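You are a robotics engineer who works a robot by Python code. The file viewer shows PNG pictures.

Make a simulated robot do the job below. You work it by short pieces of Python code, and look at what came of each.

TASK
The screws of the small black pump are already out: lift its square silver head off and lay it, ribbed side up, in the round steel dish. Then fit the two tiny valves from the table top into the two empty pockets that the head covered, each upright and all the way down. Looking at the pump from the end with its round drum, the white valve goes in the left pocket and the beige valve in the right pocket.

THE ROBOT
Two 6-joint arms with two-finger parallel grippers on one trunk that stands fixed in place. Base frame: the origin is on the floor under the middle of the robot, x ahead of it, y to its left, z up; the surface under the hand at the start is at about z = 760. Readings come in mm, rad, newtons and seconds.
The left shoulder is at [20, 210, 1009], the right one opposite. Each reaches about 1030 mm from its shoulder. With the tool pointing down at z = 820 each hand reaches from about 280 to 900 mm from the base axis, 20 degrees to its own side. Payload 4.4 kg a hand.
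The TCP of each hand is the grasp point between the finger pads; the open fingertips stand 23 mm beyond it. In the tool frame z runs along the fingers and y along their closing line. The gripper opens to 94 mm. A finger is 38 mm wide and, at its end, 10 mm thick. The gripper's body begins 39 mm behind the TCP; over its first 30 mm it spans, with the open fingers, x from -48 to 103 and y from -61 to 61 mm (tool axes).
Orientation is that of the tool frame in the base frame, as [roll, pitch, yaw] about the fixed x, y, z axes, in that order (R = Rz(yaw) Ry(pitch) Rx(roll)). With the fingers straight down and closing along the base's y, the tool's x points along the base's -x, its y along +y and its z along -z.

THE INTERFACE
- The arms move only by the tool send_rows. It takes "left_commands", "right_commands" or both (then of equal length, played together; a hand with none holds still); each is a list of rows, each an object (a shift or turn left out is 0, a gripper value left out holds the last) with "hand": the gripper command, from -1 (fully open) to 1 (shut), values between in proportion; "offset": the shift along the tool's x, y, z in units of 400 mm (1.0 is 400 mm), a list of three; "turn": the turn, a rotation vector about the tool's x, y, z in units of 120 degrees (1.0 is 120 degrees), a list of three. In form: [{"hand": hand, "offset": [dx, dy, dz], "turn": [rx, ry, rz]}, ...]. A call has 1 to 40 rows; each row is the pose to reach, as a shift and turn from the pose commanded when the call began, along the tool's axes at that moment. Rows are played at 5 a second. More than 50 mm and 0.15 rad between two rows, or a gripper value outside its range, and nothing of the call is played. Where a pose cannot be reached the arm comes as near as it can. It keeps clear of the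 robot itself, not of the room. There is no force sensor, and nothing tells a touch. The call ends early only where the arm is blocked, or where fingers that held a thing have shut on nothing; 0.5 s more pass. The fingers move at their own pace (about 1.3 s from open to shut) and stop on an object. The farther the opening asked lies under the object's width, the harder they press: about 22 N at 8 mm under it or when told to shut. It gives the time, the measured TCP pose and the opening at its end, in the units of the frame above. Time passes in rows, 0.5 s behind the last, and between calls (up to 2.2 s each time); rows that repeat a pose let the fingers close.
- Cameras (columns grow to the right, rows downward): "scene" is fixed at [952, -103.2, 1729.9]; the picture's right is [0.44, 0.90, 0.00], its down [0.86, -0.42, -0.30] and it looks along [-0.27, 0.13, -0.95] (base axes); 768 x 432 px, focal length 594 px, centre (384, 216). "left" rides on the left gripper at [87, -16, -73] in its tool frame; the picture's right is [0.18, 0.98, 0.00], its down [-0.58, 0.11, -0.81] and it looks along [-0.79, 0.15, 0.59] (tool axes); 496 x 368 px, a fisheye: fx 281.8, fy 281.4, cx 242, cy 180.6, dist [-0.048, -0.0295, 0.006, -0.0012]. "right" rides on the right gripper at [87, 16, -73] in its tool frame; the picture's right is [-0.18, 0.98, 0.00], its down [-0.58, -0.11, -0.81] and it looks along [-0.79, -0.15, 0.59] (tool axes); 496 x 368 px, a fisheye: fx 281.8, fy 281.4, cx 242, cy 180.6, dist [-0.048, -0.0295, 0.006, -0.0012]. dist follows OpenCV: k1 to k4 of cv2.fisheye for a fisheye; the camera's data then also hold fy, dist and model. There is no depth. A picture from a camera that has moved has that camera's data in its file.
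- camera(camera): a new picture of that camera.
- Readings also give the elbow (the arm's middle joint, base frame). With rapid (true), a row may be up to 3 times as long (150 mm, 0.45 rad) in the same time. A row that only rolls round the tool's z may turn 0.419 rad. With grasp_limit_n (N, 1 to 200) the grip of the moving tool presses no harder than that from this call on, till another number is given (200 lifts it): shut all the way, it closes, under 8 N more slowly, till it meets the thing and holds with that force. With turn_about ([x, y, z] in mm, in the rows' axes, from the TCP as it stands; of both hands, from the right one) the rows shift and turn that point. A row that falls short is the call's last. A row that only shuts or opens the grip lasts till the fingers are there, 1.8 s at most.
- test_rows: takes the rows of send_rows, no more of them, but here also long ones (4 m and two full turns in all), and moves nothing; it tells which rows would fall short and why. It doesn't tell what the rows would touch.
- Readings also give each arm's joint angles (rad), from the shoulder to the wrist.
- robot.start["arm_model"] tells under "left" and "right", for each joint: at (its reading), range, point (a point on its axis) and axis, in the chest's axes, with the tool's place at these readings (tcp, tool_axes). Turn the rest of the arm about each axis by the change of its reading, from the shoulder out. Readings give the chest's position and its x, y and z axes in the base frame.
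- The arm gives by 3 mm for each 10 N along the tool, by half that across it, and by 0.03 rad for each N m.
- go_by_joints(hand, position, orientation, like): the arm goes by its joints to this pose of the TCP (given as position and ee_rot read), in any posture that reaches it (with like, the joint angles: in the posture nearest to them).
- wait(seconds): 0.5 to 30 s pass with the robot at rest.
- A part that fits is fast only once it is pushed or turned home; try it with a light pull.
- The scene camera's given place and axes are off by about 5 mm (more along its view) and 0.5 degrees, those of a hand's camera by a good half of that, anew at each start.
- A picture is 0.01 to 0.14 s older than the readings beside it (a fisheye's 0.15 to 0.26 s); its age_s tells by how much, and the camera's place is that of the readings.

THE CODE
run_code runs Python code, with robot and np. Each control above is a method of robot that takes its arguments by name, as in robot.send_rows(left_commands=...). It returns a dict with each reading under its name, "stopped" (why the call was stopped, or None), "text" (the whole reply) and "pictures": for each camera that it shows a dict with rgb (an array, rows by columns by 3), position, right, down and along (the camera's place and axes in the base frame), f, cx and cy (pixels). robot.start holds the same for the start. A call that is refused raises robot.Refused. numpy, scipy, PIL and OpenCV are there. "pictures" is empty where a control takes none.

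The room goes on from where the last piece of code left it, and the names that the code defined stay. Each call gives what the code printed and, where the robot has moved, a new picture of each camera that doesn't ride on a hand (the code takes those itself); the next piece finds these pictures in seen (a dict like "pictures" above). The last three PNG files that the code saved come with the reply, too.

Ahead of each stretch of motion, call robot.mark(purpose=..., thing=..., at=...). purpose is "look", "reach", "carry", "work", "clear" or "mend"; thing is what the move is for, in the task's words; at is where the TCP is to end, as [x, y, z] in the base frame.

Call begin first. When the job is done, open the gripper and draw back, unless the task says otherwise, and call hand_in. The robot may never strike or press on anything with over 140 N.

Request:
begin()

```text
The code runs in /workdir/runs/start0.
t: 0.0
left_position: [621.0, 326.2, 1149.6]
left_ee_rot: [-3.139, 0.002, -3.14]
left_opening: 94.2
left_joint angles: [-0.108, 0.421, 0.0, 1.52, -0.365, 1.257, 0.232]
left_elbow: [243.0, 326.5, 1402.3]
right_position: [628.4, -215.9, 1136.7]
right_ee_rot: [-3.141, -0.001, -3.14]
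right_opening: 94.1
right_joint angles: [-0.267, 0.48, 0.0, 1.555, -0.36, 1.225, 0.41]
right_elbow: [260.9, -281.7, 1406.4]
chest position: [-0.6, 0.1, 1008.4]
chest axes: [[1.0, 0.0, 0.0], [0.0, 1.0, 0.0], [0.0, 0.0, 1.0]]
at 0 s; pictures: scene
```

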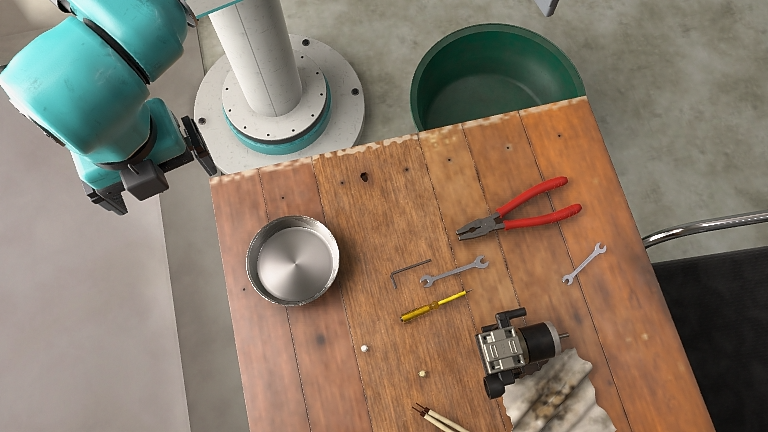

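```python
import cv2, json
from PIL import Image
print(robot.start.keys())
print(robot.start['arm_model'])
P={}
for c in ['scene','left','right']:
    r=robot.camera(camera=c)
    P[c]=r['pictures'][c]
    print({k:v for k,v in P[c].items() if k!='rgb'})
def save(img,name,box=None,s=1):
    im=Image.fromarray(np.asarray(img).astype(np.uint8))
    if box: im=im.crop(box)
    if s!=1: im=im.resize((int(im.width*s),int(im.height*s)),Image.BICUBIC)
    im.save(name)
save(P['scene']['rgb'],'a.png',(440,280,620,432),6)
save(P['left']['rgb'],'l.png',None,2)
save(P['right']['rgb'],'r.png',None,2)
```

```text
dict_keys(['stopped', 'text', 't', 'left_position', 'left_ee_rot', 'left_opening', 'left_joint angles', 'left_elbow', 'right_position', 'right_ee_rot', 'right_opening', 'right_joint angles', 'right_elbow', 'chest position', 'chest axes', 'pictures', 'arm_model'])
{'left': {'at': [-0.10838, 0.42097, 0.0, 1.52071, -0.36547, 1.25716, 0.23161], 'range': [[-2.25147, 2.25147], [-1.46608, 2.05949], [0.0, 0.0], [0.03491, 2.56563], [-2.86234, 2.86234], [-2.00713, 2.00713], [-3.00197, 3.00197]], 'point': [[20.0, 148.4, -167.7], [20.0, 209.6, 0.0], [77.0, 247.7, 122.4], [247.2, 327.0, 393.6], [371.8, 312.6, 393.8], [621.4, 326.2, 316.8], [621.6, 326.1, 246.7]], 'axis': [[0.0, 0.3429, 0.9394], [0.1082, 0.9339, -0.3409], [0.0, 0.0, 0.0], [0.1082, 0.9339, -0.3409], [-0.9266, 0.219, 0.3059], [0.2299, 0.9732, -0.0006], [-0.0025, 0.0013, 1.0]], 'slides': [False, False, False, False, False, False, False], 'tcp': [621.8, 326.0, 139.7], 'tool_axes': [[-1.0, 0.0003, -0.0025], [0.0003, 1.0, -0.0013], [0.0025, -0.0013, -1.0]]}, 'right': {'at': [-0.26738, 0.47944, 0.0, 1.55439, -0.35901, 1.2254, 0.41015], 'range': [[-2.25147, 2.25147], [-1.46608, 2.05949], [0.0, 0.0], [0.03491, 2.56563], [-2.86234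, 2.86234], [-2.00713, 2.00713], [-3.00197, 3.00197]], 'point': [[20.0, -148.4, -167.7], [20.0, -209.6, 0.0], [82.4, -236.2, 122.8], [263.1, -282.8, 394.8], [383.1, -246.4, 390.8], [628.6, -216.7, 305.5], [628.6, -216.7, 235.5]], 'axis': [[0.0, 0.3429, -0.9394], [-0.2642, 0.906, 0.3307], [0.0, 0.0, 0.0], [-0.2642, 0.906, 0.3307], [0.8629, 0.3752, -0.3386], [-0.3987, 0.9171, 0.0], [0.0, 0.0001, -1.0]], 'slides': [False, False, False, False, False, False, False], 'tcp': [628.6, -216.7, 128.5], 'tool_axes': [[-1.0, 0.0001, 0.0], [0.0001, 1.0, 0.0001], [0.0, 0.0001, -1.0]]}}
{'position': array([ 952. , -103.2, 1729.9]), 'right': array([0.4415, 0.8973, 0.    ]), 'down': array([ 0.8568, -0.4216, -0.2968]), 'along': array([-0.2663,  0.131 , -0.9549]), 'f': 593.5, 'cx': 384.0, 'cy': 216.0, 'age_s': 0.041}
{'position': array([ 534.9,  308.3, 1220.7]), 'right': array([-0.1836,  0.983 , -0.0022]), 'down': array([0.5786, 0.1099, 0.8081]), 'along': array([ 0.7946,  0.1472, -0.5889]), 'f': 281.8, 'cx': 242.0, 'cy': 180.6, 'fy': 281.4, 'dist': array([-0.048 , -0.0295,  0.006 , -0.0012]), 'model': 'fisheye', 'age_s': 0.208}
{'position': array([ 541.2, -201.1, 1210.6]), 'right': array([ 0.1855,  0.9827, -0.0013]), 'down': array([ 0.5813, -0.1086,  0.8064]), 'along': array([ 0.7922, -0.1503, -0.5914]), 'f': 281.8, 'cx': 242.0, 'cy': 180.6, 'fy': 281.4, 'dist': array([-0.048 , -0.0295,  0.006 , -0.0012]), 'model': 'fisheye', 'age_s': 0.188}
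at 0 s; pictures: a.png, l.png, r.png
```

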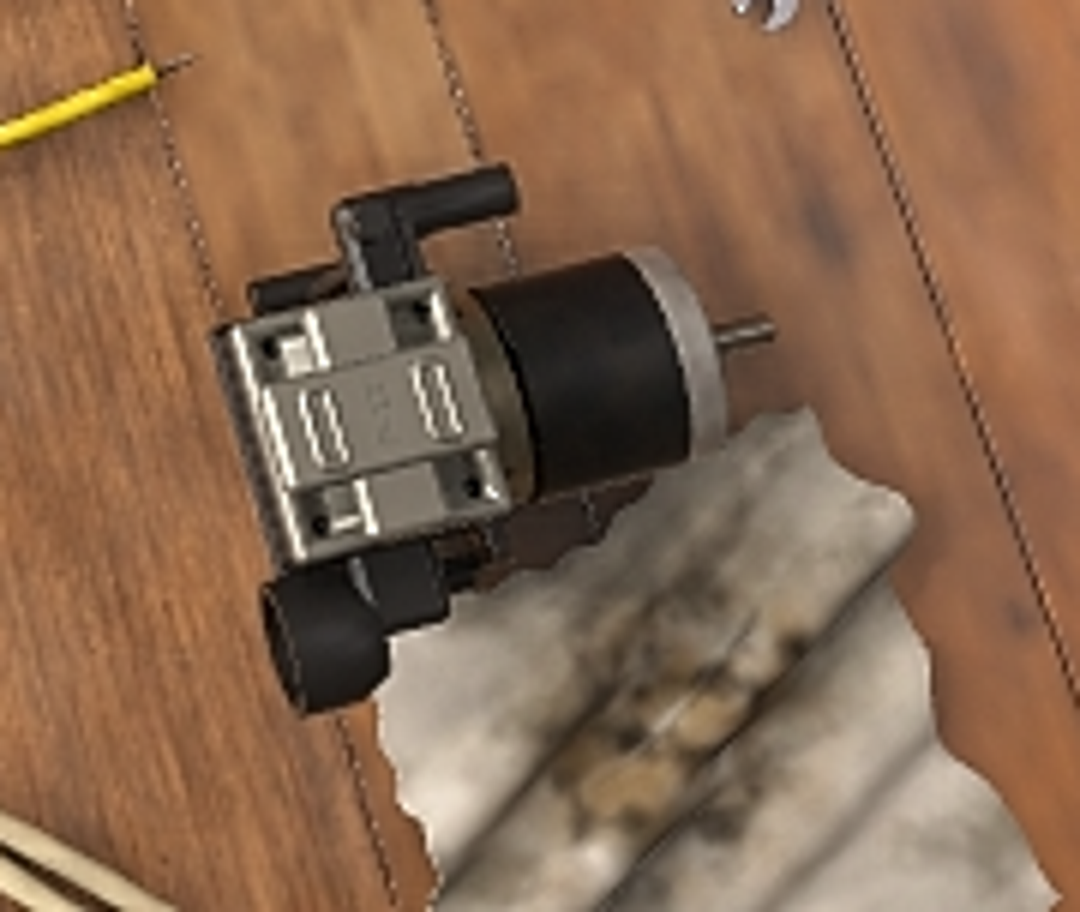

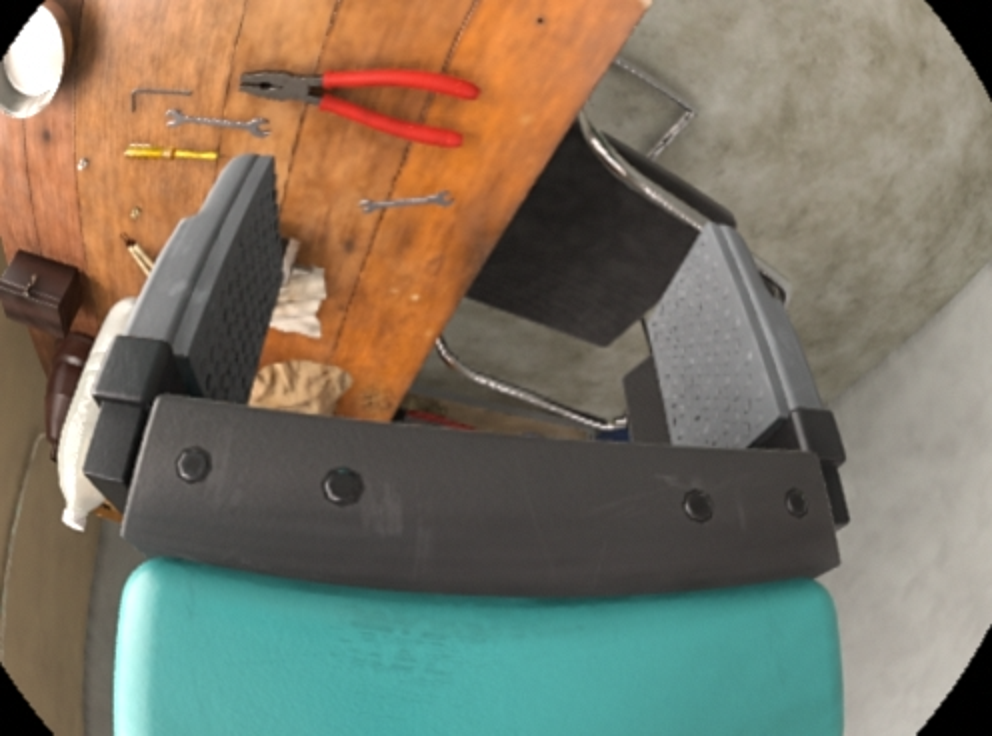

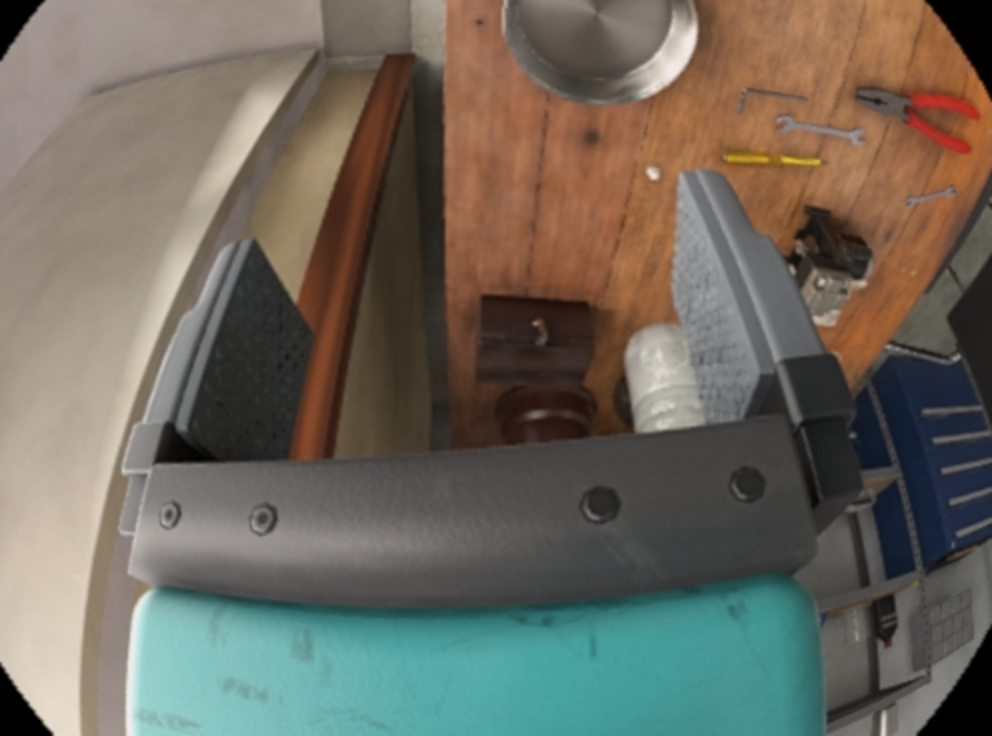

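```python
from scipy.spatial.transform import Rotation as Rot
def ray(p,u,v):
    if p.get('model')=='fisheye':
        K=np.array([[p['f'],0,p['cx']],[0,p['fy'],p['cy']],[0,0,1.]])
        x=(u-p['cx'])/p['f']; y=(v-p['cy'])/p['fy']
        td=np.hypot(x,y); k=p['dist']; t=td
        for i in range(30):
            f=t*(1+k[0]*t**2+k[1]*t**4+k[2]*t**6+k[3]*t**8)-td
            df=1+3*k[0]*t**2+5*k[1]*t**4+7*k[2]*t**6+9*k[3]*t**8
            t-=f/df
        d=np.array([np.sin(t)*x/max(td,1e-9),np.sin(t)*y/max(td,1e-9),np.cos(t)])
    else:
        d=np.array([(u-p['cx'])/p['f'],(v-p['cy'])/p['f'],1.])
    w=d[0]*np.array(p['right'])+d[1]*np.array(p['down'])+d[2]*np.array(p['along'])
    return np.array(p['position'],float),w/np.linalg.norm(w)
def onz(p,u,v,z):
    o,d=ray(p,u,v); return o+d*(z-o[2])/d[2]
def proj(p,X):
    X=np.atleast_2d(X)-np.array(p['position'])
    c=np.stack([X@np.array(p['right']),X@np.array(p['down']),X@np.array(p['along'])],1)
    if p.get('model')=='fisheye':
        r=np.hypot(c[:,0],c[:,1]); t=np.arctan2(r,c[:,2]); k=p['dist']
        td=t*(1+k[0]*t**2+k[1]*t**4+k[2]*t**6+k[3]*t**8)
        return np.stack([p['cx']+p['f']*td*c[:,0]/np.maximum(r,1e-9),p['cy']+p['fy']*td*c[:,1]/np.maximum(r,1e-9)],1)
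    return np.stack([p['cx']+p['f']*c[:,0]/c[:,2],p['cy']+p['f']*c[:,1]/c[:,2]],1)
def tri(obs):
    A=np.zeros((3,3));b=np.zeros(3);R=[]
    for p,u,v in obs:
        o,d=ray(p,u,v);M=np.eye(3)-np.outer(d,d);A+=M;b+=M@o;R.append((o,M))
    X=np.linalg.solve(A,b)
    return X,[round(float(np.linalg.norm(M@(X-o))),2) for o,M in R]
np.set_printoptions(precision=2,suppress=True)
S=P['scene']
def zoom(p,name,box,s,grid=10):
    im=Image.fromarray(np.asarray(p['rgb']).astype(np.uint8)).crop(box)
    im=np.array(im.resize((im.width*s,im.height*s),Image.BICUBIC))
    for u in range(-(-box[0]//grid)*grid,box[2],grid):
        x=int((u-box[0]+.5)*s); cv2.line(im,(x,0),(x,8),(0,255,255),1); cv2.putText(im,str(u),(x-12,20),0,.4,(0,255,255),1)
    for v in range(-(-box[1]//grid)*grid,box[3],grid):
        y=int((v-box[1]+.5)*s); cv2.line(im,(0,y),(8,y),(0,255,255),1); cv2.putText(im,str(v),(10,y+4),0,.4,(0,255,255),1)
    if name: Image.fromarray(im).save(name)
    return im
zoom(S,'a.png',(345,330,445,395),10)
zoom(P['right'],'r.png',(310,70,450,180),8)
zoom(P['left'],'l.png',(20,60,110,130),10)
print(onz(S,364,348.5,765),onz(S,422,374,765))
print(tri([(S,364,348.5),(P['right'],326.5,86),(P['left'],41.3,82)]))
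print(tri([(S,422,374),(P['left'],67.5,106)]))
print('dish',onz(S,293,260,790),onz(S,295,265,762))
```

```text
[867.06 -96.93 765.  ] [942.73 -32.07 765.  ]
(array([863.4 , -97.48, 763.73]), [3.58, 2.11, 4.43])
(array([940.02, -34.66, 761.07]), [3.92, 3.92])
dish [ 691.77 -139.6   790.  ] [ 693.31 -141.11  762.  ]
at 0 s; pictures: a.png, r.png, l.png
```

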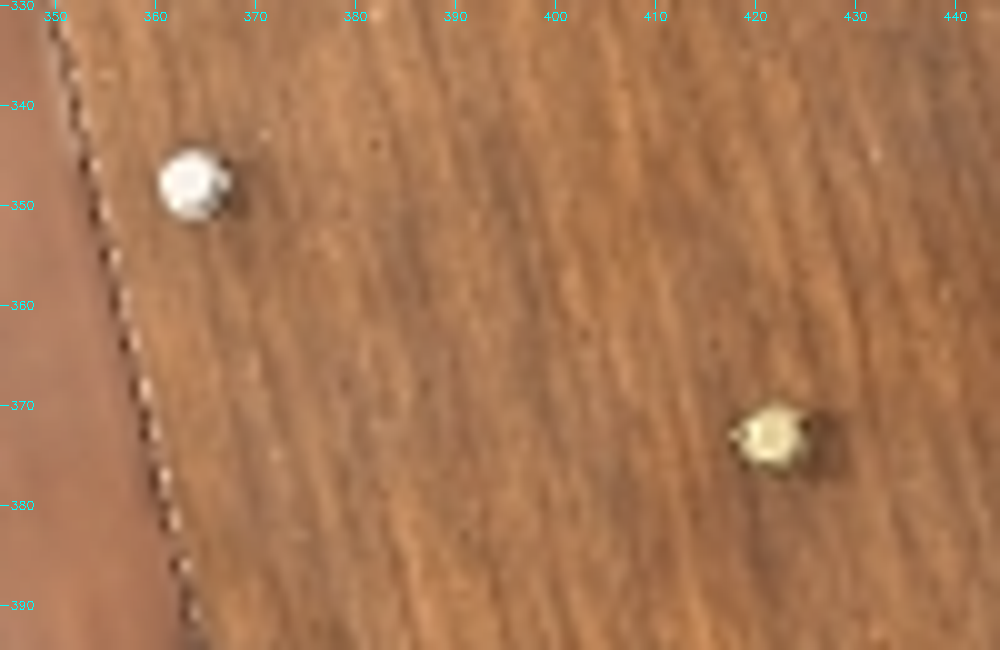

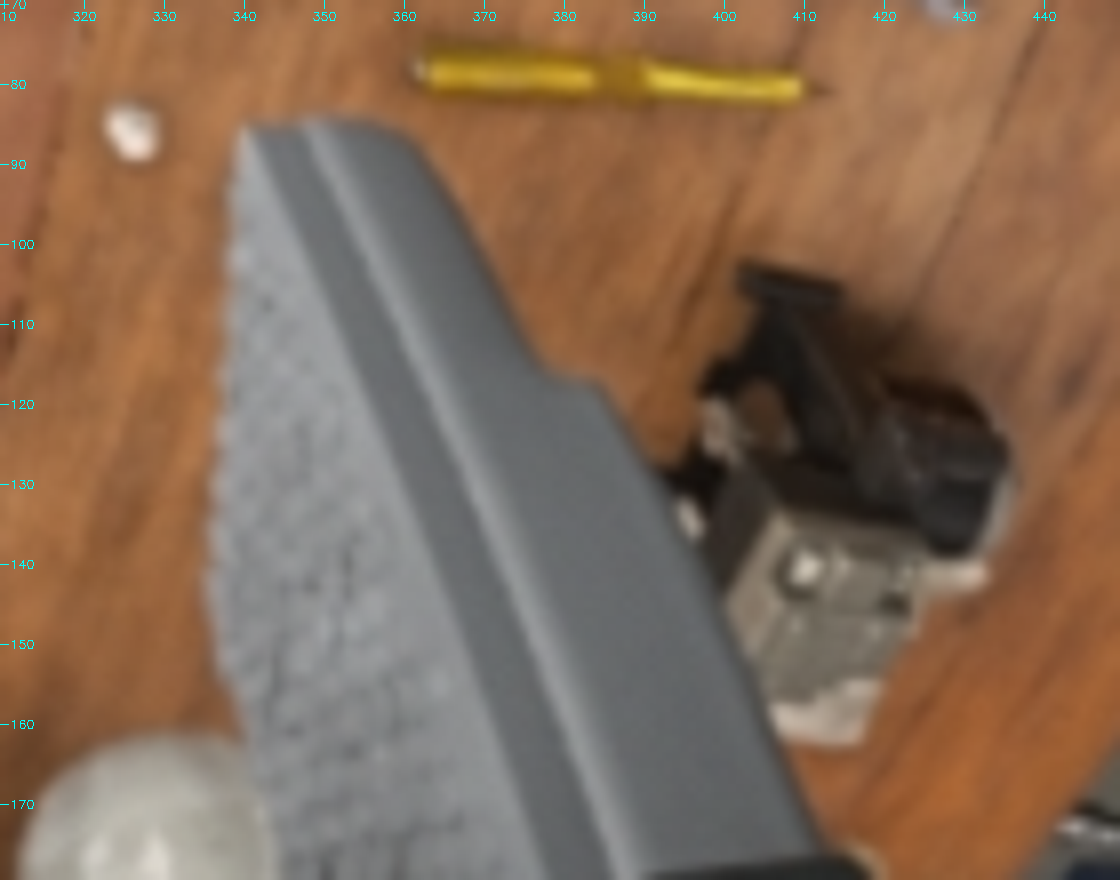

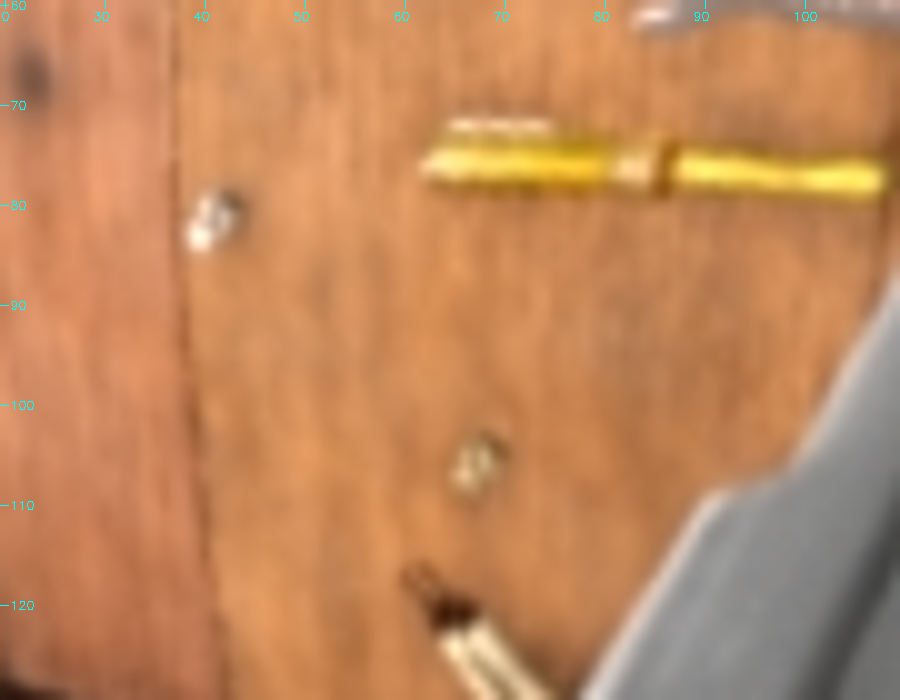

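```python
zoom(S,'a.png',(465,300,585,405),9)
R0=P['right']
print(tri([(S,514,326.5),(R0,425,140)]))
print(tri([(S,479,334),(R0,408,137)]))
print(tri([(S,525,364),(R0,417,162)]))
print(tri([(S,510.3,332),(R0,421.5,144.5)]))
print(tri([(S,471,290.5),(R0,413,80.7)]))
print(tri([(S,401,319.5),(R0,362,78),(P['left'],62,76)]))
for z in (830,850):
  print([onz(S,u,v,z) for u,v in [(479,334),(514,326.5),(525,364),(489,374)]])
  print([onz(S,u,v,z) for u,v in [(485.3,338),(510.3,332),(519,361),(493.3,367.5)]])
```

```text
(array([943.25, 111.98, 857.51]), [0.11, 0.11])
(array([929.9 ,  61.64, 857.9 ]), [0.81, 0.81])
(array([994.62,  97.29, 874.35]), [1.88, 1.88])
(array([948.06, 100.93, 864.87]), [0.49, 0.49])
(array([858.94, 103.59, 761.48]), [2.47, 2.47])
(array([847.53, -24.66, 766.87]), [4.85, 2.67, 5.13])
[array([929.56,  66.15, 830.  ]), array([943.03, 118.67, 830.  ]), array([997.7 , 105.87, 830.  ]), array([986.73,  51.3 , 830.  ])]
[array([938.87,  71.74, 830.  ]), array([947.66, 109.62, 830.  ]), array([990.06, 100.1 , 830.  ]), array([981.44,  61.5 , 830.  ])]
[array([930.06,  62.39, 850.  ]), array([943.23, 113.73, 850.  ]), array([996.68, 101.22, 850.  ]), array([985.96,  47.87, 850.  ])]
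[array([939.16,  67.85, 850.  ]), array([947.76, 104.89, 850.  ]), array([989.21,  95.58, 850.  ]), array([980.79,  57.84, 850.  ])]
at 0 s; pictures: a.png
```

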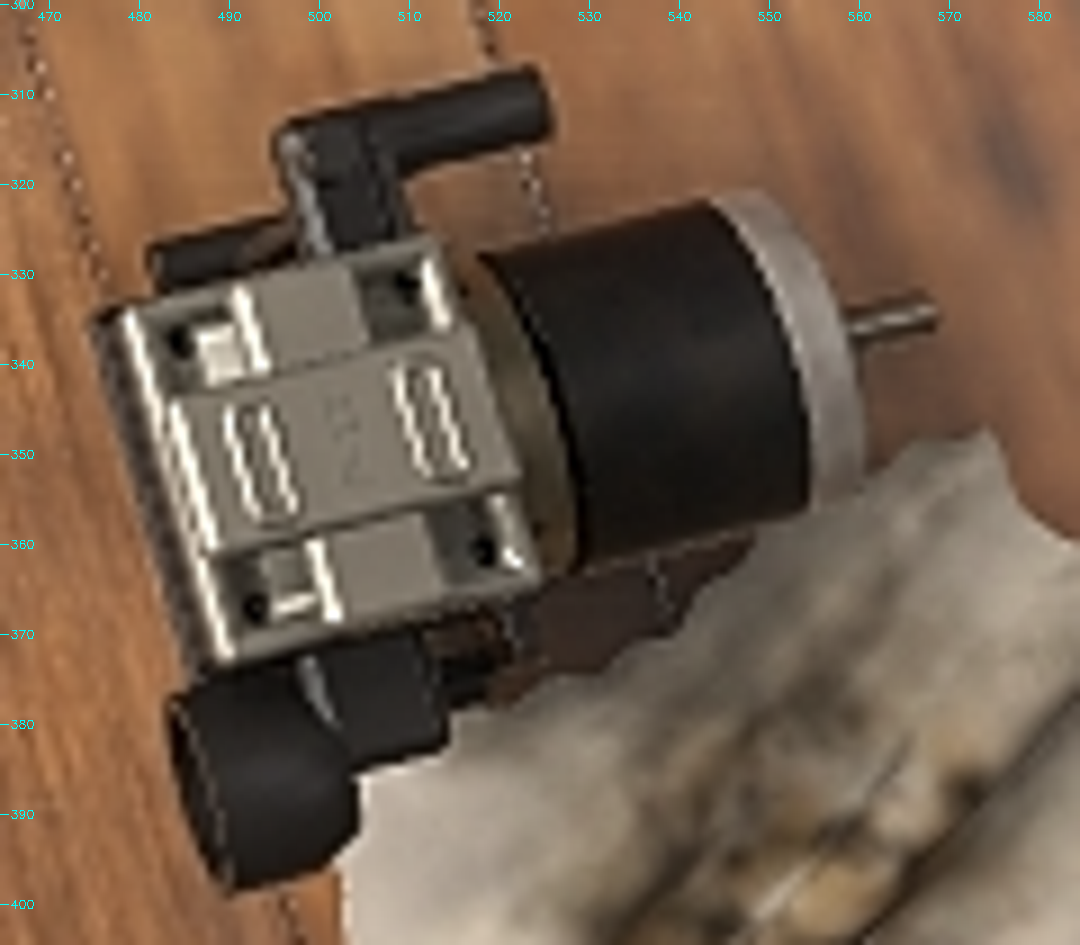

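```python
from scipy.optimize import least_squares
AM=robot.start['arm_model']; CH=np.array(robot.start['chest position'])
def fk(h,q,allp=False):
    m=AM[h]; R=np.eye(3); t=np.zeros(3); pts=[]
    for i in range(7):
        a=np.array(m['axis'][i]); p=np.array(m['point'][i])
        pts.append(R@p+t+CH)
        if np.linalg.norm(a)<.5: continue
        Ri=Rot.from_rotvec(a/np.linalg.norm(a)*(q[i]-m['at'][i])).as_matrix()
        t=R@(p-Ri@p)+t; R=R@Ri
    T=np.array(m['tool_axes']).T
    if allp: return np.array(pts)
    return R@np.array(m['tcp'])+t+CH, R@T
idx=[0,1,3,4,5,6]
def ik(h,p,R,q0):
    rg=np.array(AM[h]['range'])[idx]
    def f(x):
        q=np.zeros(7);q[idx]=x; pp,RR=fk(h,q)
        return np.r_[pp-p,200*Rot.from_matrix(RR@R.T).as_rotvec()]
    s=least_squares(f,np.clip(np.array(q0)[idx],rg[:,0]+1e-3,rg[:,1]-1e-3),bounds=(rg[:,0],rg[:,1]))
    q=np.zeros(7);q[idx]=s.x
    return q,np.linalg.norm(s.fun)
def ori(head,lean,flip=False):
    h=np.radians(head);l=np.radians(lean)
    f=np.array([np.cos(h),np.sin(h),0]); z=f*np.sin(l)+np.array([0,0,-np.cos(l)])
    y=np.array([-np.sin(h),np.cos(h),0])*(-1 if flip else 1)
    return np.stack([np.cross(y,z),y,z],1)
qL=robot.start['left_joint angles']; qR=robot.start['right_joint angles']
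for name,tip in [('head',[964,79,850]),('farpocket',[978,76,845]),('white',[864,-97,763]),('beige',[941,-34,763]),('dish',[692,-140,770])]:
  for lean in (30,35,40,45):
    for head in (-13,):
      for flip in (0,1):
        R=ori(head,lean,flip); p=np.array(tip)-R[:,2]*18
        out=[]
        for q7 in ([0] if not flip else [-2.9,2.9]):
            q0=np.array(qL);q0[6]=q7
            q,e=ik('left',p,R,q0); out.append((q,round(e,1)))
        print(name,lean,head,flip,*out)
```

```text
head 30 -13 0 (array([-0.2 ,  1.51,  0.  ,  0.27, -0.38,  0.89,  0.05]), np.float64(6.6))
head 30 -13 1 (array([-0.2 ,  1.44,  0.  ,  0.45, -0.44,  0.79, -3.  ]), np.float64(9.9)) (array([-0.19,  1.61,  0.  ,  0.03, -0.26,  1.01,  3.  ]), np.float64(22.5))
head 35 -13 0 (array([-0.19,  1.41,  0.  ,  0.53, -0.43,  0.68,  0.13]), np.float64(0.0))
head 35 -13 1 (array([-0.19,  1.41,  0.  ,  0.55, -0.44,  0.67, -3.  ]), np.float64(0.7)) (array([-0.18,  1.61,  0.  ,  0.03, -0.25,  0.95,  3.  ]), np.float64(17.7))
head 40 -13 0 (array([-0.19,  1.33,  0.  ,  0.75, -0.56,  0.47,  0.27]), np.float64(0.0))
head 40 -13 1 (array([-0.18,  1.33,  0.  ,  0.75, -0.57,  0.46, -2.87]), np.float64(0.0)) (array([-0.18,  1.62,  0.  ,  0.03, -0.24,  0.88,  3.  ]), np.float64(19.2))
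head 45 -13 0 (array([-0.16,  1.29,  0.  ,  0.93, -0.85,  0.28,  0.55]), np.float64(0.0))
head 45 -13 1 (array([-0.16,  1.28,  0.  ,  0.93, -0.85,  0.27, -2.59]), np.float64(0.0)) (array([-0.16,  1.34,  0.  ,  0.68, -0.2 ,  0.41,  3.  ]), np.float64(27.8))
farpocket 30 -13 0 (array([-0.2 ,  1.52,  0.  ,  0.28, -0.39,  0.85,  0.06]), np.float64(17.8))
farpocket 30 -13 1 (array([-0.2 ,  1.49,  0.  ,  0.38, -0.45,  0.79, -3.  ]), np.float64(19.4)) (array([-0.18,  1.59,  0.  ,  0.09, -0.26,  0.94,  3.  ]), np.float64(29.7))
farpocket 35 -13 0 (array([-0.2 ,  1.53,  0.  ,  0.28, -0.38,  0.79,  0.06]), np.float64(6.6))
farpocket 35 -13 1 (array([-0.2 ,  1.47,  0.  ,  0.43, -0.45,  0.7 , -3.  ]), np.float64(8.9)) (array([-0.18,  1.62,  0.  ,  0.03, -0.25,  0.9 ,  3.  ]), np.float64(21.2))
farpocket 40 -13 0 (array([-0.19,  1.44,  0.  ,  0.52, -0.46,  0.58,  0.14]), np.float64(0.0))
farpocket 40 -13 1 (array([-0.19,  1.43,  0.  ,  0.52, -0.46,  0.58, -3.  ]), np.float64(0.0)) (array([-0.18,  1.63,  0.  ,  0.03, -0.24,  0.84,  3.  ]), np.float64(15.9))
farpocket 45 -13 0 (array([-0.17,  1.36,  0.  ,  0.75, -0.65,  0.36,  0.34]), np.float64(0.0))
farpocket 45 -13 1 (array([-0.17,  1.36,  0.  ,  0.75, -0.65,  0.36, -2.8 ]), np.float64(0.0)) (array([-0.17,  1.64,  0.  ,  0.03, -0.23,  0.77,  3.  ]), np.float64(16.8))
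white 30 -13 0 (array([-0.37,  1.39,  0.  ,  1.02, -0.9 ,  0.47,  0.81]), np.float64(0.0))
white 30 -13 1 (array([-0.37,  1.39,  0.  ,  1.02, -0.9 ,  0.47, -2.33]), np.float64(0.0)) (array([-0.32,  1.42,  0.  ,  0.82, -0.07,  0.48,  3.  ]), np.float64(67.8))
white 35 -13 0 (array([-0.33,  1.36,  0.  ,  1.15, -1.29,  0.35,  1.18]), np.float64(0.0))
white 35 -13 1 (array([-0.33,  1.36,  0.  ,  1.15, -1.3 ,  0.35, -1.96]), np.float64(0.0)) (array([-0.32,  1.38,  0.  ,  0.93, -0.05,  0.31,  3.  ]), np.float64(66.1))
white 40 -13 0 (array([-0.29,  1.34,  0.  ,  1.23, -1.77,  0.31,  1.61]), np.float64(0.0))
white 40 -13 1 (array([-0.29,  1.34,  0.  ,  1.23, -1.77,  0.31, -1.53]), np.float64(0.0)) (array([-0.31,  1.36,  0.  ,  1.01, -0.04,  0.16,  3.  ]), np.float64(64.1))
white 45 -13 0 (array([-0.25,  1.34,  0.  ,  1.25, -2.16,  0.32,  1.96]), np.float64(0.0))
white 45 -13 1 (array([-0.25,  1.34,  0.  ,  1.25, -2.16,  0.32, -1.18]), np.float64(0.0)) (array([-0.25,  1.37,  0.  ,  0.87,  2.11, -0.31,  0.79]), np.float64(0.0))
beige 30 -13 0 (array([-0.29,  1.65,  0.  ,  0.3 , -0.48,  0.78,  0.24]), np.float64(8.1))
beige 30 -13 1 (array([-0.29,  1.65,  0.  ,  0.3 , -0.48,  0.78, -2.9 ]), np.float64(8.0)) (array([-0.26,  1.74,  0.  ,  0.03, -0.22,  0.89,  3.  ]), np.float64(42.9))
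beige 35 -13 0 (array([-0.28,  1.58,  0.  ,  0.51, -0.59,  0.59,  0.36]), np.float64(0.0))
beige 35 -13 1 (array([-0.28,  1.57,  0.  ,  0.51, -0.59,  0.59, -2.78]), np.float64(0.0)) (array([-0.26,  1.75,  0.  ,  0.03, -0.21,  0.82,  3.  ]), np.float64(39.1))
beige 40 -13 0 (array([-0.26,  1.49,  0.  ,  0.78, -0.9 ,  0.37,  0.68]), np.float64(0.0))
beige 40 -13 1 (array([-0.26,  1.49,  0.  ,  0.78, -0.9 ,  0.37, -2.46]), np.float64(0.0)) (array([-0.25,  1.76,  0.  ,  0.03, -0.2 ,  0.75,  3.  ]), np.float64(37.9))
beige 45 -13 0 (array([-0.21,  1.44,  0.  ,  0.95, -1.51,  0.24,  1.25]), np.float64(0.0))
beige 45 -13 1 (array([-0.21,  1.44,  0.  ,  0.95, -1.51,  0.24, -1.88]), np.float64(0.0)) (array([-0.24,  1.53,  0.  ,  0.57, -0.15,  0.35,  3.  ]), np.float64(44.8))
dish 30 -13 0 (array([-0.42,  1.15,  0.  ,  1.73, -1.92,  0.41,  1.97]), np.float64(0.0))
dish 30 -13 1 (array([-0.42,  1.15,  0.  ,  1.73, -1.92,  0.41, -1.17]), np.float64(0.0)) (array([-0.41,  1.18,  0.  ,  1.35,  2.04, -0.43,  1.08]), np.float64(0.0))
dish 35 -13 0 (array([-0.39,  1.15,  0.  ,  1.75, -2.18,  0.46,  2.19]), np.float64(0.0))
dish 35 -13 1 (array([-0.39,  1.15,  0.  ,  1.75, -2.18,  0.46, -0.95]), np.float64(0.0)) (array([-0.44,  1.18,  0.  ,  1.38,  1.78, -0.4 ,  1.35]), np.float64(0.0))
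dish 40 -13 0 (array([-0.38,  1.16,  0.  ,  1.77, -2.37,  0.52,  2.36]), np.float64(0.0))
dish 40 -13 1 (array([-0.44,  1.15,  0.  ,  1.63, -0.09, -0.16, -3.  ]), np.float64(84.1)) (array([-0.47,  1.18,  0.  ,  1.42,  1.48, -0.41,  1.66]), np.float64(0.0))
dish 45 -13 0 (array([-0.5 ,  1.19,  0.  ,  1.47,  1.2 , -0.46, -1.17]), np.float64(0.0))
dish 45 -13 1 (array([-0.44,  1.15,  0.  ,  1.67, -0.07, -0.3 , -3.  ]), np.float64(87.0)) (array([-0.5 ,  1.19,  0.  ,  1.47,  1.2 , -0.46,  1.97]), np.float64(0.0))
at 0 s; pictures: none, as the robot has not moved
```

```python
zoom(P['left'],'l.png',(300,100,430,235),8)
zoom(P['left'],'l2.png',(50,65,170,215),7)
```

```text
at 0 s; pictures: l.png, l2.png
```

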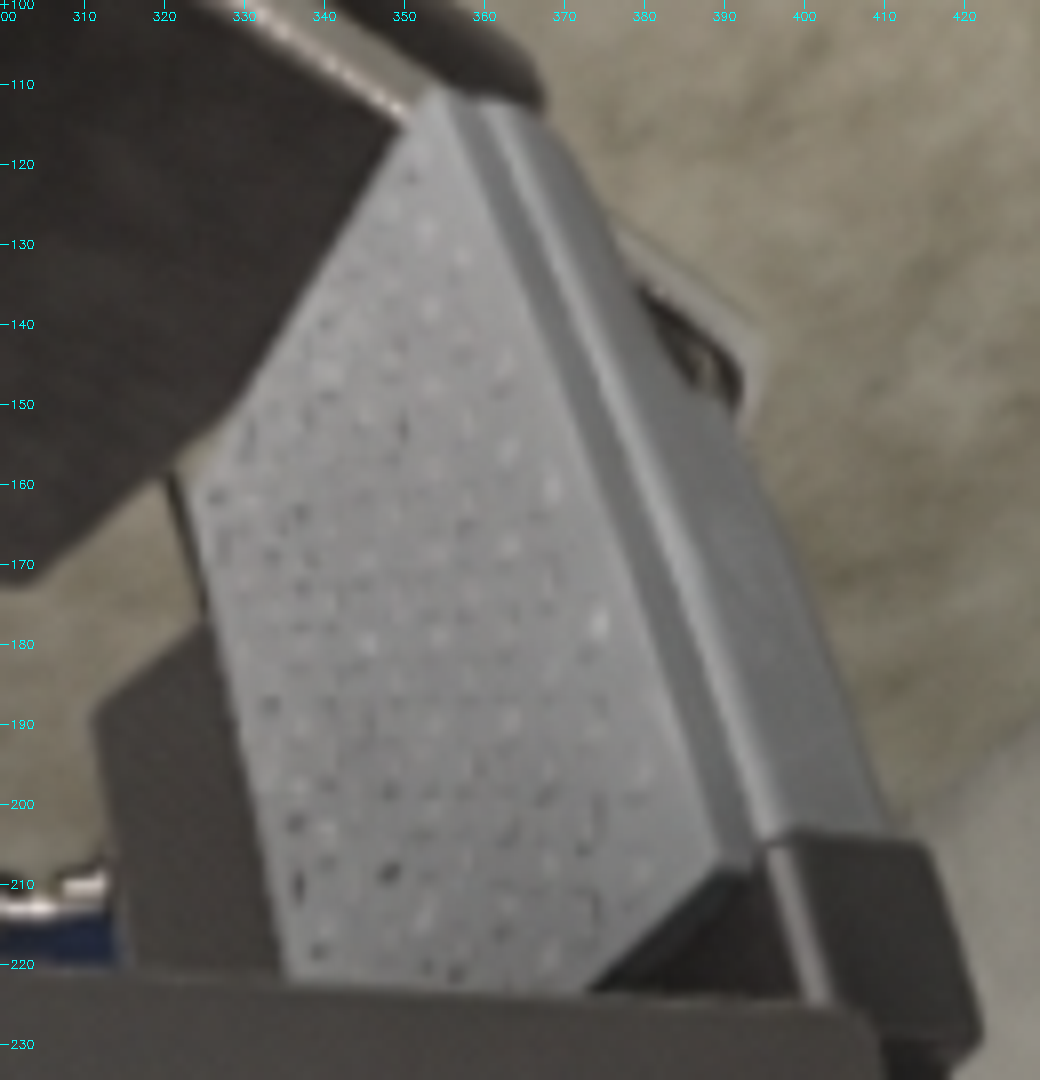

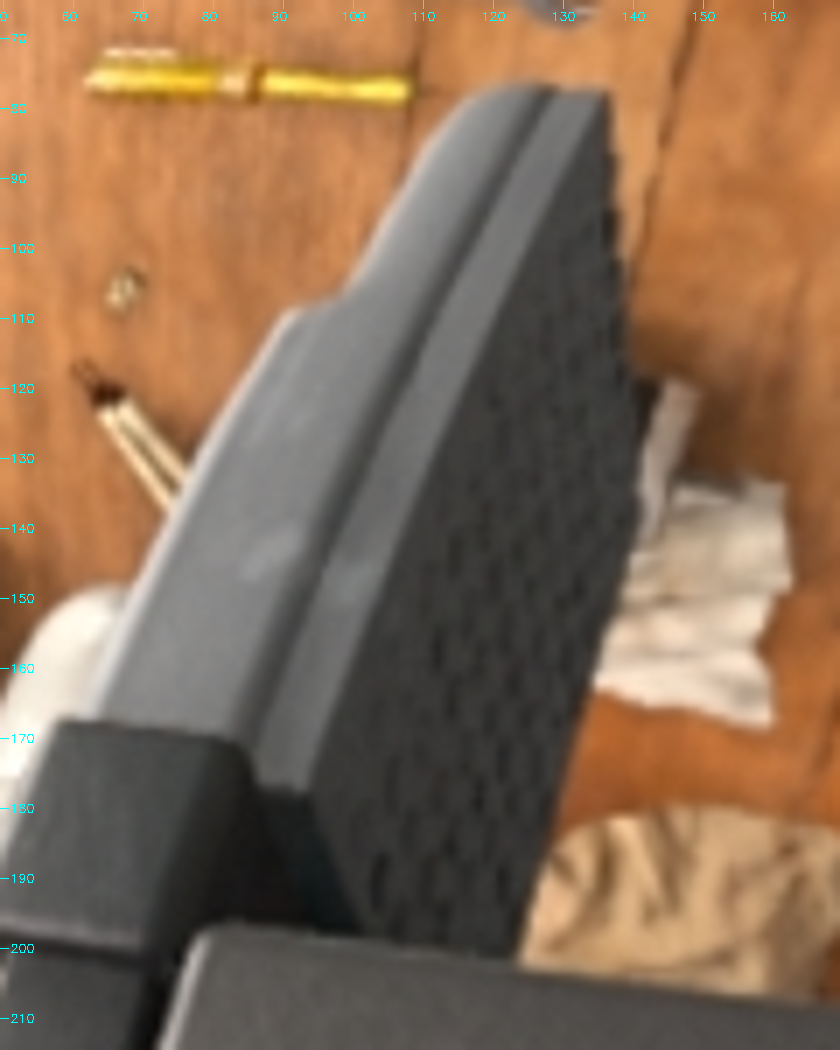

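```python
def pose(r,h='left'):
    return np.array(r[h+'_position'],float), Rot.from_euler('xyz',r[h+'_ee_rot']).as_matrix()
def totool(p,r,h='left'):
    t,R=pose(r,h); q=dict(p)
    q['position']=R.T@(np.array(p['position'])-t)
    for k in ('right','down','along'): q[k]=R.T@np.array(p[k])
    return q
LT=totool(P['left'],robot.start)
print({k:LT[k] for k in ('position','right','down','along')})
def ony(p,u,v,y):
    o,d=ray(p,u,v); return o+d*(y-o[1])/d[1]
for u,v in [(354,110),(323,160),(389.5,206),(335,221),(372,223)]: print(ony(LT,u,v,47.1))
for u,v in [(136,77.5),(141,135),(93.5,177.5),(124,202),(102,198)]: print(ony(LT,u,v,-47.1))
```

```text
{'position': array([ 85.99, -17.95, -71.23]), 'right': array([ 0.18,  0.98, -0.  ]), 'down': array([-0.58,  0.11, -0.81]), 'along': array([-0.79,  0.15,  0.59])}
[19.98 47.1  25.39]
[-18.74  47.1   26.81]
[ 20.4   47.1  -26.57]
[-19.3   47.1  -11.03]
[  8.1   47.1  -26.74]
[ 27.12 -47.1   14.83]
[ -4.35 -47.1   15.17]
[ 26.37 -47.1  -31.2 ]
[ -7.71 -47.1  -18.02]
[ 15.85 -47.1  -31.06]
at 0 s; pictures: none, as the robot has not moved
```

```python
for i in range(2):
    r=robot.camera(camera='left'); print(r['text']); print(r.keys())
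    print({k:v for k,v in r['pictures']['left'].items() if k!='rgb'})
print(robot.start['left_position'],robot.start['left_ee_rot'])
RT=totool(P['right'],robot.start,'right');print({k:RT[k] for k in ('position','right','down','along')})
a=robot.camera(camera='scene')['pictures']['scene']['rgb'].astype(float); print(np.std(a-S['rgb']))
print(np.std(r['pictures']['left']['rgb'].astype(float)-P['left']['rgb']))
```

```text
taken
dict_keys(['stopped', 'text', 'taken', 'pictures'])
{'position': array([ 534.9,  308.3, 1220.7]), 'right': array([-0.18,  0.98, -0.  ]), 'down': array([0.58, 0.11, 0.81]), 'along': array([ 0.79,  0.15, -0.59]), 'f': 281.8, 'cx': 242.0, 'cy': 180.6, 'fy': 281.4, 'dist': array([-0.05, -0.03,  0.01, -0.  ]), 'model': 'fisheye', 'age_s': 0.208}
taken
dict_keys(['stopped', 'text', 'taken', 'pictures'])
{'position': array([ 534.9,  308.3, 1220.7]), 'right': array([-0.18,  0.98, -0.  ]), 'down': array([0.58, 0.11, 0.81]), 'along': array([ 0.79,  0.15, -0.59]), 'f': 281.8, 'cx': 242.0, 'cy': 180.6, 'fy': 281.4, 'dist': array([-0.05, -0.03,  0.01, -0.  ]), 'model': 'fisheye', 'age_s': 0.208}
[621.0, 326.2, 1149.6] [-3.139, 0.002, -3.14]
{'position': array([ 87.25,  14.9 , -73.82]), 'right': array([-0.19,  0.98,  0.  ]), 'down': array([-0.58, -0.11, -0.81]), 'along': array([-0.79, -0.15,  0.59])}
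1.082292810543402
3.974251788739858
at 0 s; pictures: none, as the robot has not moved
```

```python
def shot(c,n=6):
    ps=[robot.camera(camera=c)['pictures'][c] for i in range(n)]
    p=dict(ps[-1]); p['rgb']=np.clip(np.mean([q['rgb'].astype(float) for q in ps],0)+.5,0,255).astype(np.uint8); return p
S=shot('scene',3);R0=shot('right');L0=shot('left')
zoom(S,'a.png',(235,205,355,315),8)
zoom(R0,'r.png',(240,0,360,60),9)
zoom(L0,'l.png',(0,0,60,70),10)
```

```text
at 0 s; pictures: a.png, r.png, l.png
```

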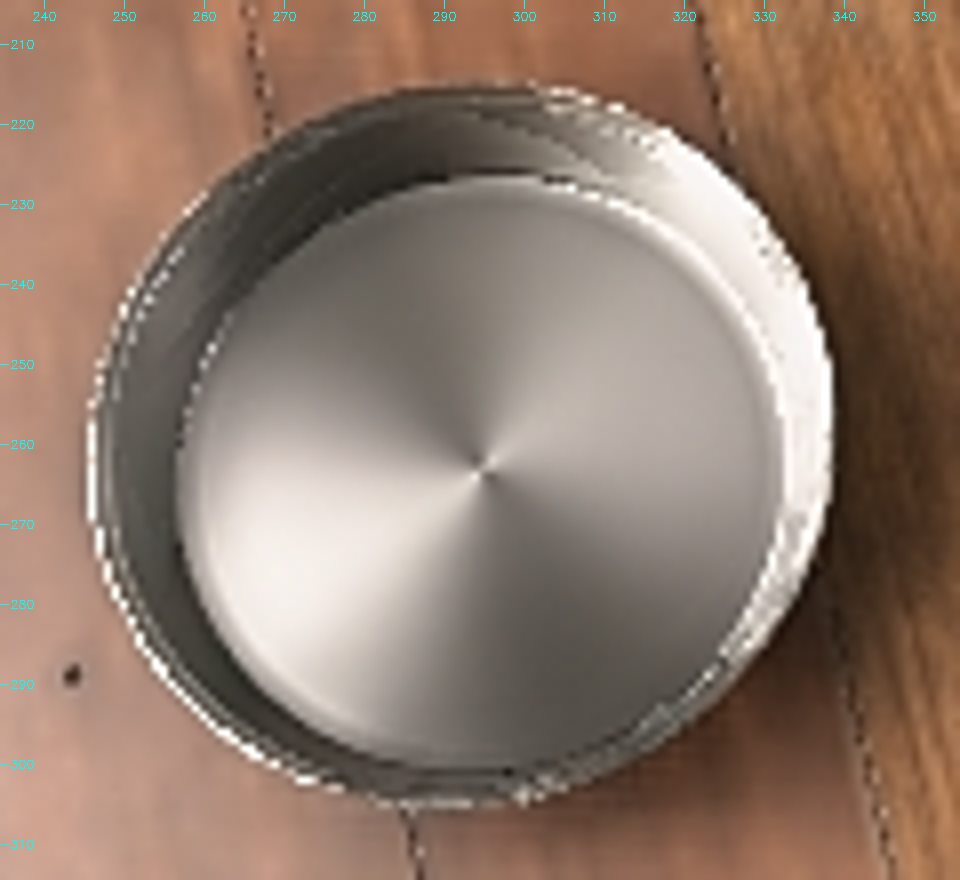

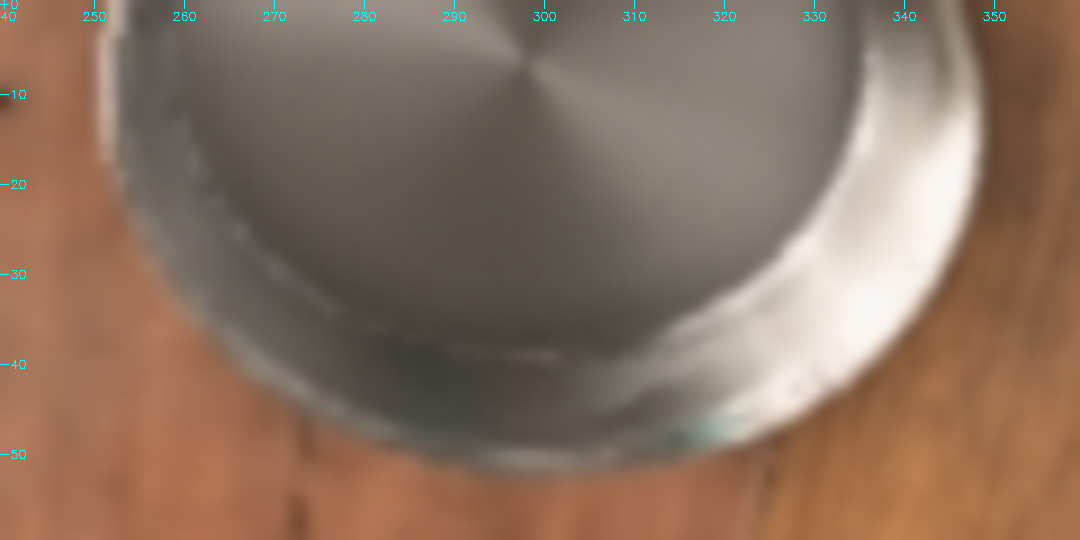

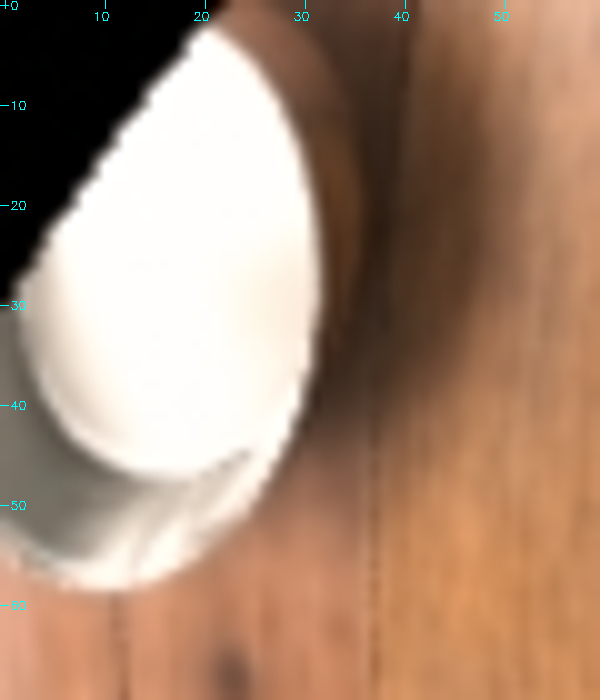

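```python
print(tri([(S,294.8,263.1),(R0,298,7)]))
def fitc(pts):
    pts=np.array(pts)[:,:2]; A=np.c_[2*pts,np.ones(len(pts))]; s=np.linalg.lstsq(A,(pts**2).sum(1),rcond=None)[0]
    r=np.sqrt(s[2]+s[:2]@s[:2]); return s[:2],round(r,2),round(np.std(np.linalg.norm(pts-s[:2],axis=1)),2)
rs=[(245.3,263),(293,214.6),(338.7,255),(290,305.6),(260,229),(260,295),(325,226),(325,291.5)]
rr=[(250.3,8),(300,52.5),(348.7,15),(270,44),(335,41.5)]
rl=[(31.7,27),(10,58.7),(20,55),(28,44),(27,8)]
print(onz(S,294.8,263.1,762),onz(R0,298,7,762))
for z in (785,790,795,800,805):
    print(z,fitc([onz(S,*a,z) for a in rs]),fitc([onz(R0,*a,z) for a in rr]),fitc([onz(L0,*a,z) for a in rl]))
```

```text
(array([ 691.08, -139.35,  765.97]), [0.64, 0.64])
[ 690.19 -140.12  762.  ] [ 692.25 -138.17  762.  ]
785 (array([ 688.61, -140.32]), np.float64(76.15), np.float64(0.32)) (array([ 693.36, -136.77]), np.float64(79.36), np.float64(0.56)) (array([ 687.11, -160.22]), np.float64(80.6), np.float64(0.32))
790 (array([ 690.  , -140.13]), np.float64(75.75), np.float64(0.32)) (array([ 691.58, -137.53]), np.float64(78.43), np.float64(0.55)) (array([ 685.36, -154.84]), np.float64(79.67), np.float64(0.32))
795 (array([ 691.39, -139.93]), np.float64(75.35), np.float64(0.32)) (array([ 689.79, -138.28]), np.float64(77.5), np.float64(0.55)) (array([ 683.61, -149.47]), np.float64(78.75), np.float64(0.31))
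800 (array([ 692.79, -139.73]), np.float64(74.94), np.float64(0.31)) (array([ 688.  , -139.04]), np.float64(76.57), np.float64(0.54)) (array([ 681.87, -144.09]), np.float64(77.82), np.float64(0.31))
805 (array([ 694.18, -139.54]), np.float64(74.54), np.float64(0.31)) (array([ 686.21, -139.79]), np.float64(75.63), np.float64(0.53)) (array([ 680.12, -138.71]), np.float64(76.9), np.float64(0.3))
at 0 s; pictures: none, as the robot has not moved
```

```python
CMD={'p':np.array([621.8,326.0,1148.7]),'R':Rot.from_matrix(np.array(AM['left']['tool_axes']).T).as_matrix(),'q':np.array(qL)}
def Rz(d): return Rot.from_euler('z',d,degrees=True).as_matrix()
def hv(mm): return float(np.clip(1-2*mm/94.,-1,1))
def mkrows(poses):
    rows=[]
    for p,R,h in poses:
        d={'offset':list(map(float,CMD['R'].T@(np.array(p)-CMD['p'])/400)),
           'turn':list(map(float,Rot.from_matrix(CMD['R'].T@R).as_rotvec()/np.radians(120)))}
        if h is not None: d['hand']=float(h)
        rows.append(d)
    return rows
LOG=[]
def play(poses,**kw):
    r=robot.send_rows(left_commands=mkrows(poses),**kw)
    if r['stopped']: print('STOPPED',r['text'])
    CMD['p']=np.array(poses[-1][0],float);CMD['R']=poses[-1][1];CMD['q']=np.array(r['left_joint angles']);CMD['r']=r
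    p,R=pose(r)
    print('t',r['t'],'pos',p,'err',p-CMD['p'],'roterr',np.degrees(Rot.from_matrix(R@CMD['R'].T).as_rotvec()),'open',r['left_opening'],'q',CMD['q'])
    LOG.append((CMD['p'].copy(),CMD['R'].copy(),r))
    return r
def steps(poses):
    p,R=CMD['p'],CMD['R'];a=[];b=[]
    for pp,RR,h in poses:
        a.append(np.linalg.norm(pp-p));b.append(Rot.from_matrix(R.T@RR).magnitude());p,R=pp,RR
    return max(a),max(b)
def bez(pts,s):
    pts=[np.array(p,float) for p in pts]
    while len(pts)>1: pts=[a*(1-s)+b*s for a,b in zip(pts,pts[1:])]
    return pts[0]
CAMT=dict(L0);CAMT.update(position=np.array([87,-16,-73.]),right=LT['right'],down=LT['down'],along=LT['along'])
def camat(p,R,C=None):
    C=C or CAMT;q=dict(C);q['position']=p+R@C['position']
    for k in ('right','down','along'): q[k]=R@C[k]
    return q
p0=CMD['p'].copy()
def path1(s):
    p=bez([p0,[760,300,1080],[900,170,1010],[957,81,940]],s)
    return p,ori(-13*s,38*s**1.5)@Rz(180*s),None
q=np.array(qL)
for s in np.linspace(0,1,14):
    p,R,_=path1(s);q,e=ik('left',p,R,q);c=camat(p,R)
    print(round(s,2),p,q,round(e,1),proj(c,np.array([[964,79,860],[864,-97,763],[941,-34,763]])).ravel())
print(robot.test_rows(left_commands=mkrows([path1(s) for s in np.linspace(0,1,27)[1:]]))['text'])
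```

```text
0.0 [ 621.8  326.  1148.7] [-0.11  0.42  0.    1.52 -0.37  1.26  0.23] 0.0 [ 95.41 148.23  41.94  83.97  67.86 108.4 ]
0.08 [ 653.69  318.22 1132.82] [-0.11  0.5   0.    1.44 -0.37  1.25 -0.03] 0.0 [135.85 161.24  68.13 107.36 101.08 126.62]
0.15 [ 685.4   307.14 1116.9 ] [-0.11  0.57  0.    1.37 -0.37  1.22 -0.28] 0.0 [176.73 165.5   97.44 124.06 136.06 136.98]
0.23 [ 716.72  293.17 1100.95] [-0.12  0.64  0.    1.3  -0.38  1.2  -0.54] 0.0 [215.52 162.4  127.4  135.4  170.23 140.9 ]
0.31 [ 747.41  276.69 1084.95] [-0.12  0.71  0.    1.23 -0.39  1.16 -0.79] 0.0 [250.12 153.   156.29 142.56 201.7  139.61]
0.38 [ 777.24  258.1  1068.93] [-0.13  0.78  0.    1.15 -0.39  1.12 -1.03] 0.0 [278.65 138.54 183.07 146.83 229.06 134.46]
0.46 [ 805.97  237.79 1052.87] [-0.15  0.85  0.    1.08 -0.4   1.08 -1.28] 0.0 [299.36 120.63 207.3  149.57 251.43 127.04]
0.54 [ 833.37  216.18 1036.8 ] [-0.16  0.92  0.    1.   -0.4   1.04 -1.53] 0.0 [310.8  101.48 229.17 152.07 268.52 119.12]
0.62 [ 859.22  193.64 1020.7 ] [-0.17  0.99  0.    0.92 -0.41  1.   -1.77] 0.0 [312.16  83.99 249.46 155.46 280.77 112.52]
0.69 [ 883.28  170.57 1004.58] [-0.18  1.06  0.    0.84 -0.41  0.95 -2.02] 0.0 [303.75  71.69 269.38 160.43 289.4  108.86]
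0.77 [905.32 147.38 988.45] [-0.19  1.13  0.    0.76 -0.42  0.89 -2.27] 0.0 [287.43  68.22 290.39 167.16 296.33 109.23]
0.85 [925.11 124.46 972.3 ] [-0.21  1.19  0.    0.69 -0.42  0.84 -2.52] 0.0 [266.79  76.43 313.89 175.19 303.79 113.89]
0.92 [942.41 102.2  956.15] [-0.21  1.26  0.    0.62 -0.43  0.77 -2.77] 0.0 [246.46  97.   340.91 183.54 313.81 122.11]
1.0 [957.  81. 940.] [-0.22  1.32  0.    0.57 -0.44  0.69 -3.  ] 0.6 [230.59 127.85 371.86 190.87 327.75 132.41]
left hand would fall short: row 25 (row 25: the arm is stretched; short by 15.0 mm and 5.306 rad; another posture of the arm reaches the last pose)
at 0 s; pictures: scene
```

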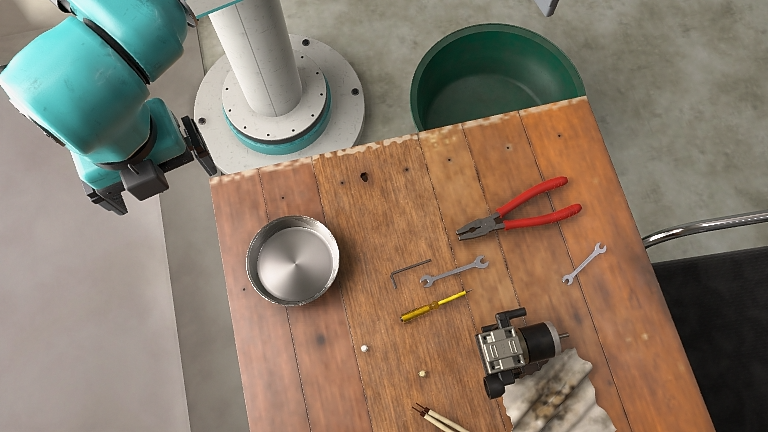

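```python
def path1(s,lean=42,end=[957,81,940],head=-13):
    p=bez([p0,[760,300,1080],[900,170,1010],end],s)
    return p,ori(head*s,lean*s)@Rz(180*s),None
for lean in (36,38,40,42,44,46,48,50):
    ps=[path1(s,lean) for s in np.linspace(0,1,27)[1:]]
    R=ps[-1][1]
    ps+=[(np.array(p),R,None) for p in ([964,79,910],[964,79,883],[970,78,880],[978,76,878],[984,75,875])]
    print(lean,robot.test_rows(left_commands=mkrows(ps))['text'],ik('left',ps[25][0],R,q)[0])
```

```text
36 left hand would fall short: row 25, 27, 28, 29, 30, 31 (row 25: the arm is stretched; short by 14.0 mm and 5.323 rad; no clear posture reaches the last pose from here) [-0.23  1.33  0.    0.52 -0.44  0.74 -3.  ]
38 left hand would fall short: row 25, 29, 30, 31 (row 25: the arm is stretched; short by 14.0 mm and 5.236 rad; no clear posture reaches the last pose from here) [-0.22  1.32  0.    0.57 -0.44  0.69 -3.  ]
40 left hand would fall short: row 25, 30, 31 (row 25: the arm is stretched; short by 13.0 mm and 5.131 rad; no clear posture reaches the last pose from here) [-0.22  1.29  0.    0.64 -0.47  0.61 -2.97]
42 left hand would fall short: row 25, 30, 31 (row 25: the arm is stretched; short by 14.0 mm and 5.044 rad; no clear posture reaches the last pose from here) [-0.22  1.26  0.    0.72 -0.51  0.54 -2.92]
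44 left hand would fall short: row 25, 31 (row 25: the arm is stretched; short by 13.0 mm and 4.974 rad; no clear posture reaches the last pose from here) [-0.21  1.24  0.    0.78 -0.57  0.46 -2.87]
46 left hand would fall short: row 25 (row 25: the arm is stretched; short by 13.0 mm and 4.922 rad; another posture of the arm reaches the last pose) [-0.21  1.22  0.    0.84 -0.64  0.39 -2.79]
48 left hand would fall short: row 25 (row 25: the arm is stretched; short by 13.0 mm and 4.852 rad; another posture of the arm reaches the last pose) [-0.2   1.21  0.    0.9  -0.75  0.32 -2.69]
50 left hand would fall short: row 25 (row 25: the arm is stretched; short by 13.0 mm and 4.817 rad; another posture of the arm reaches the last pose) [-0.19  1.19  0.    0.97 -0.93  0.25 -2.52]
at 0 s; pictures: scene
```

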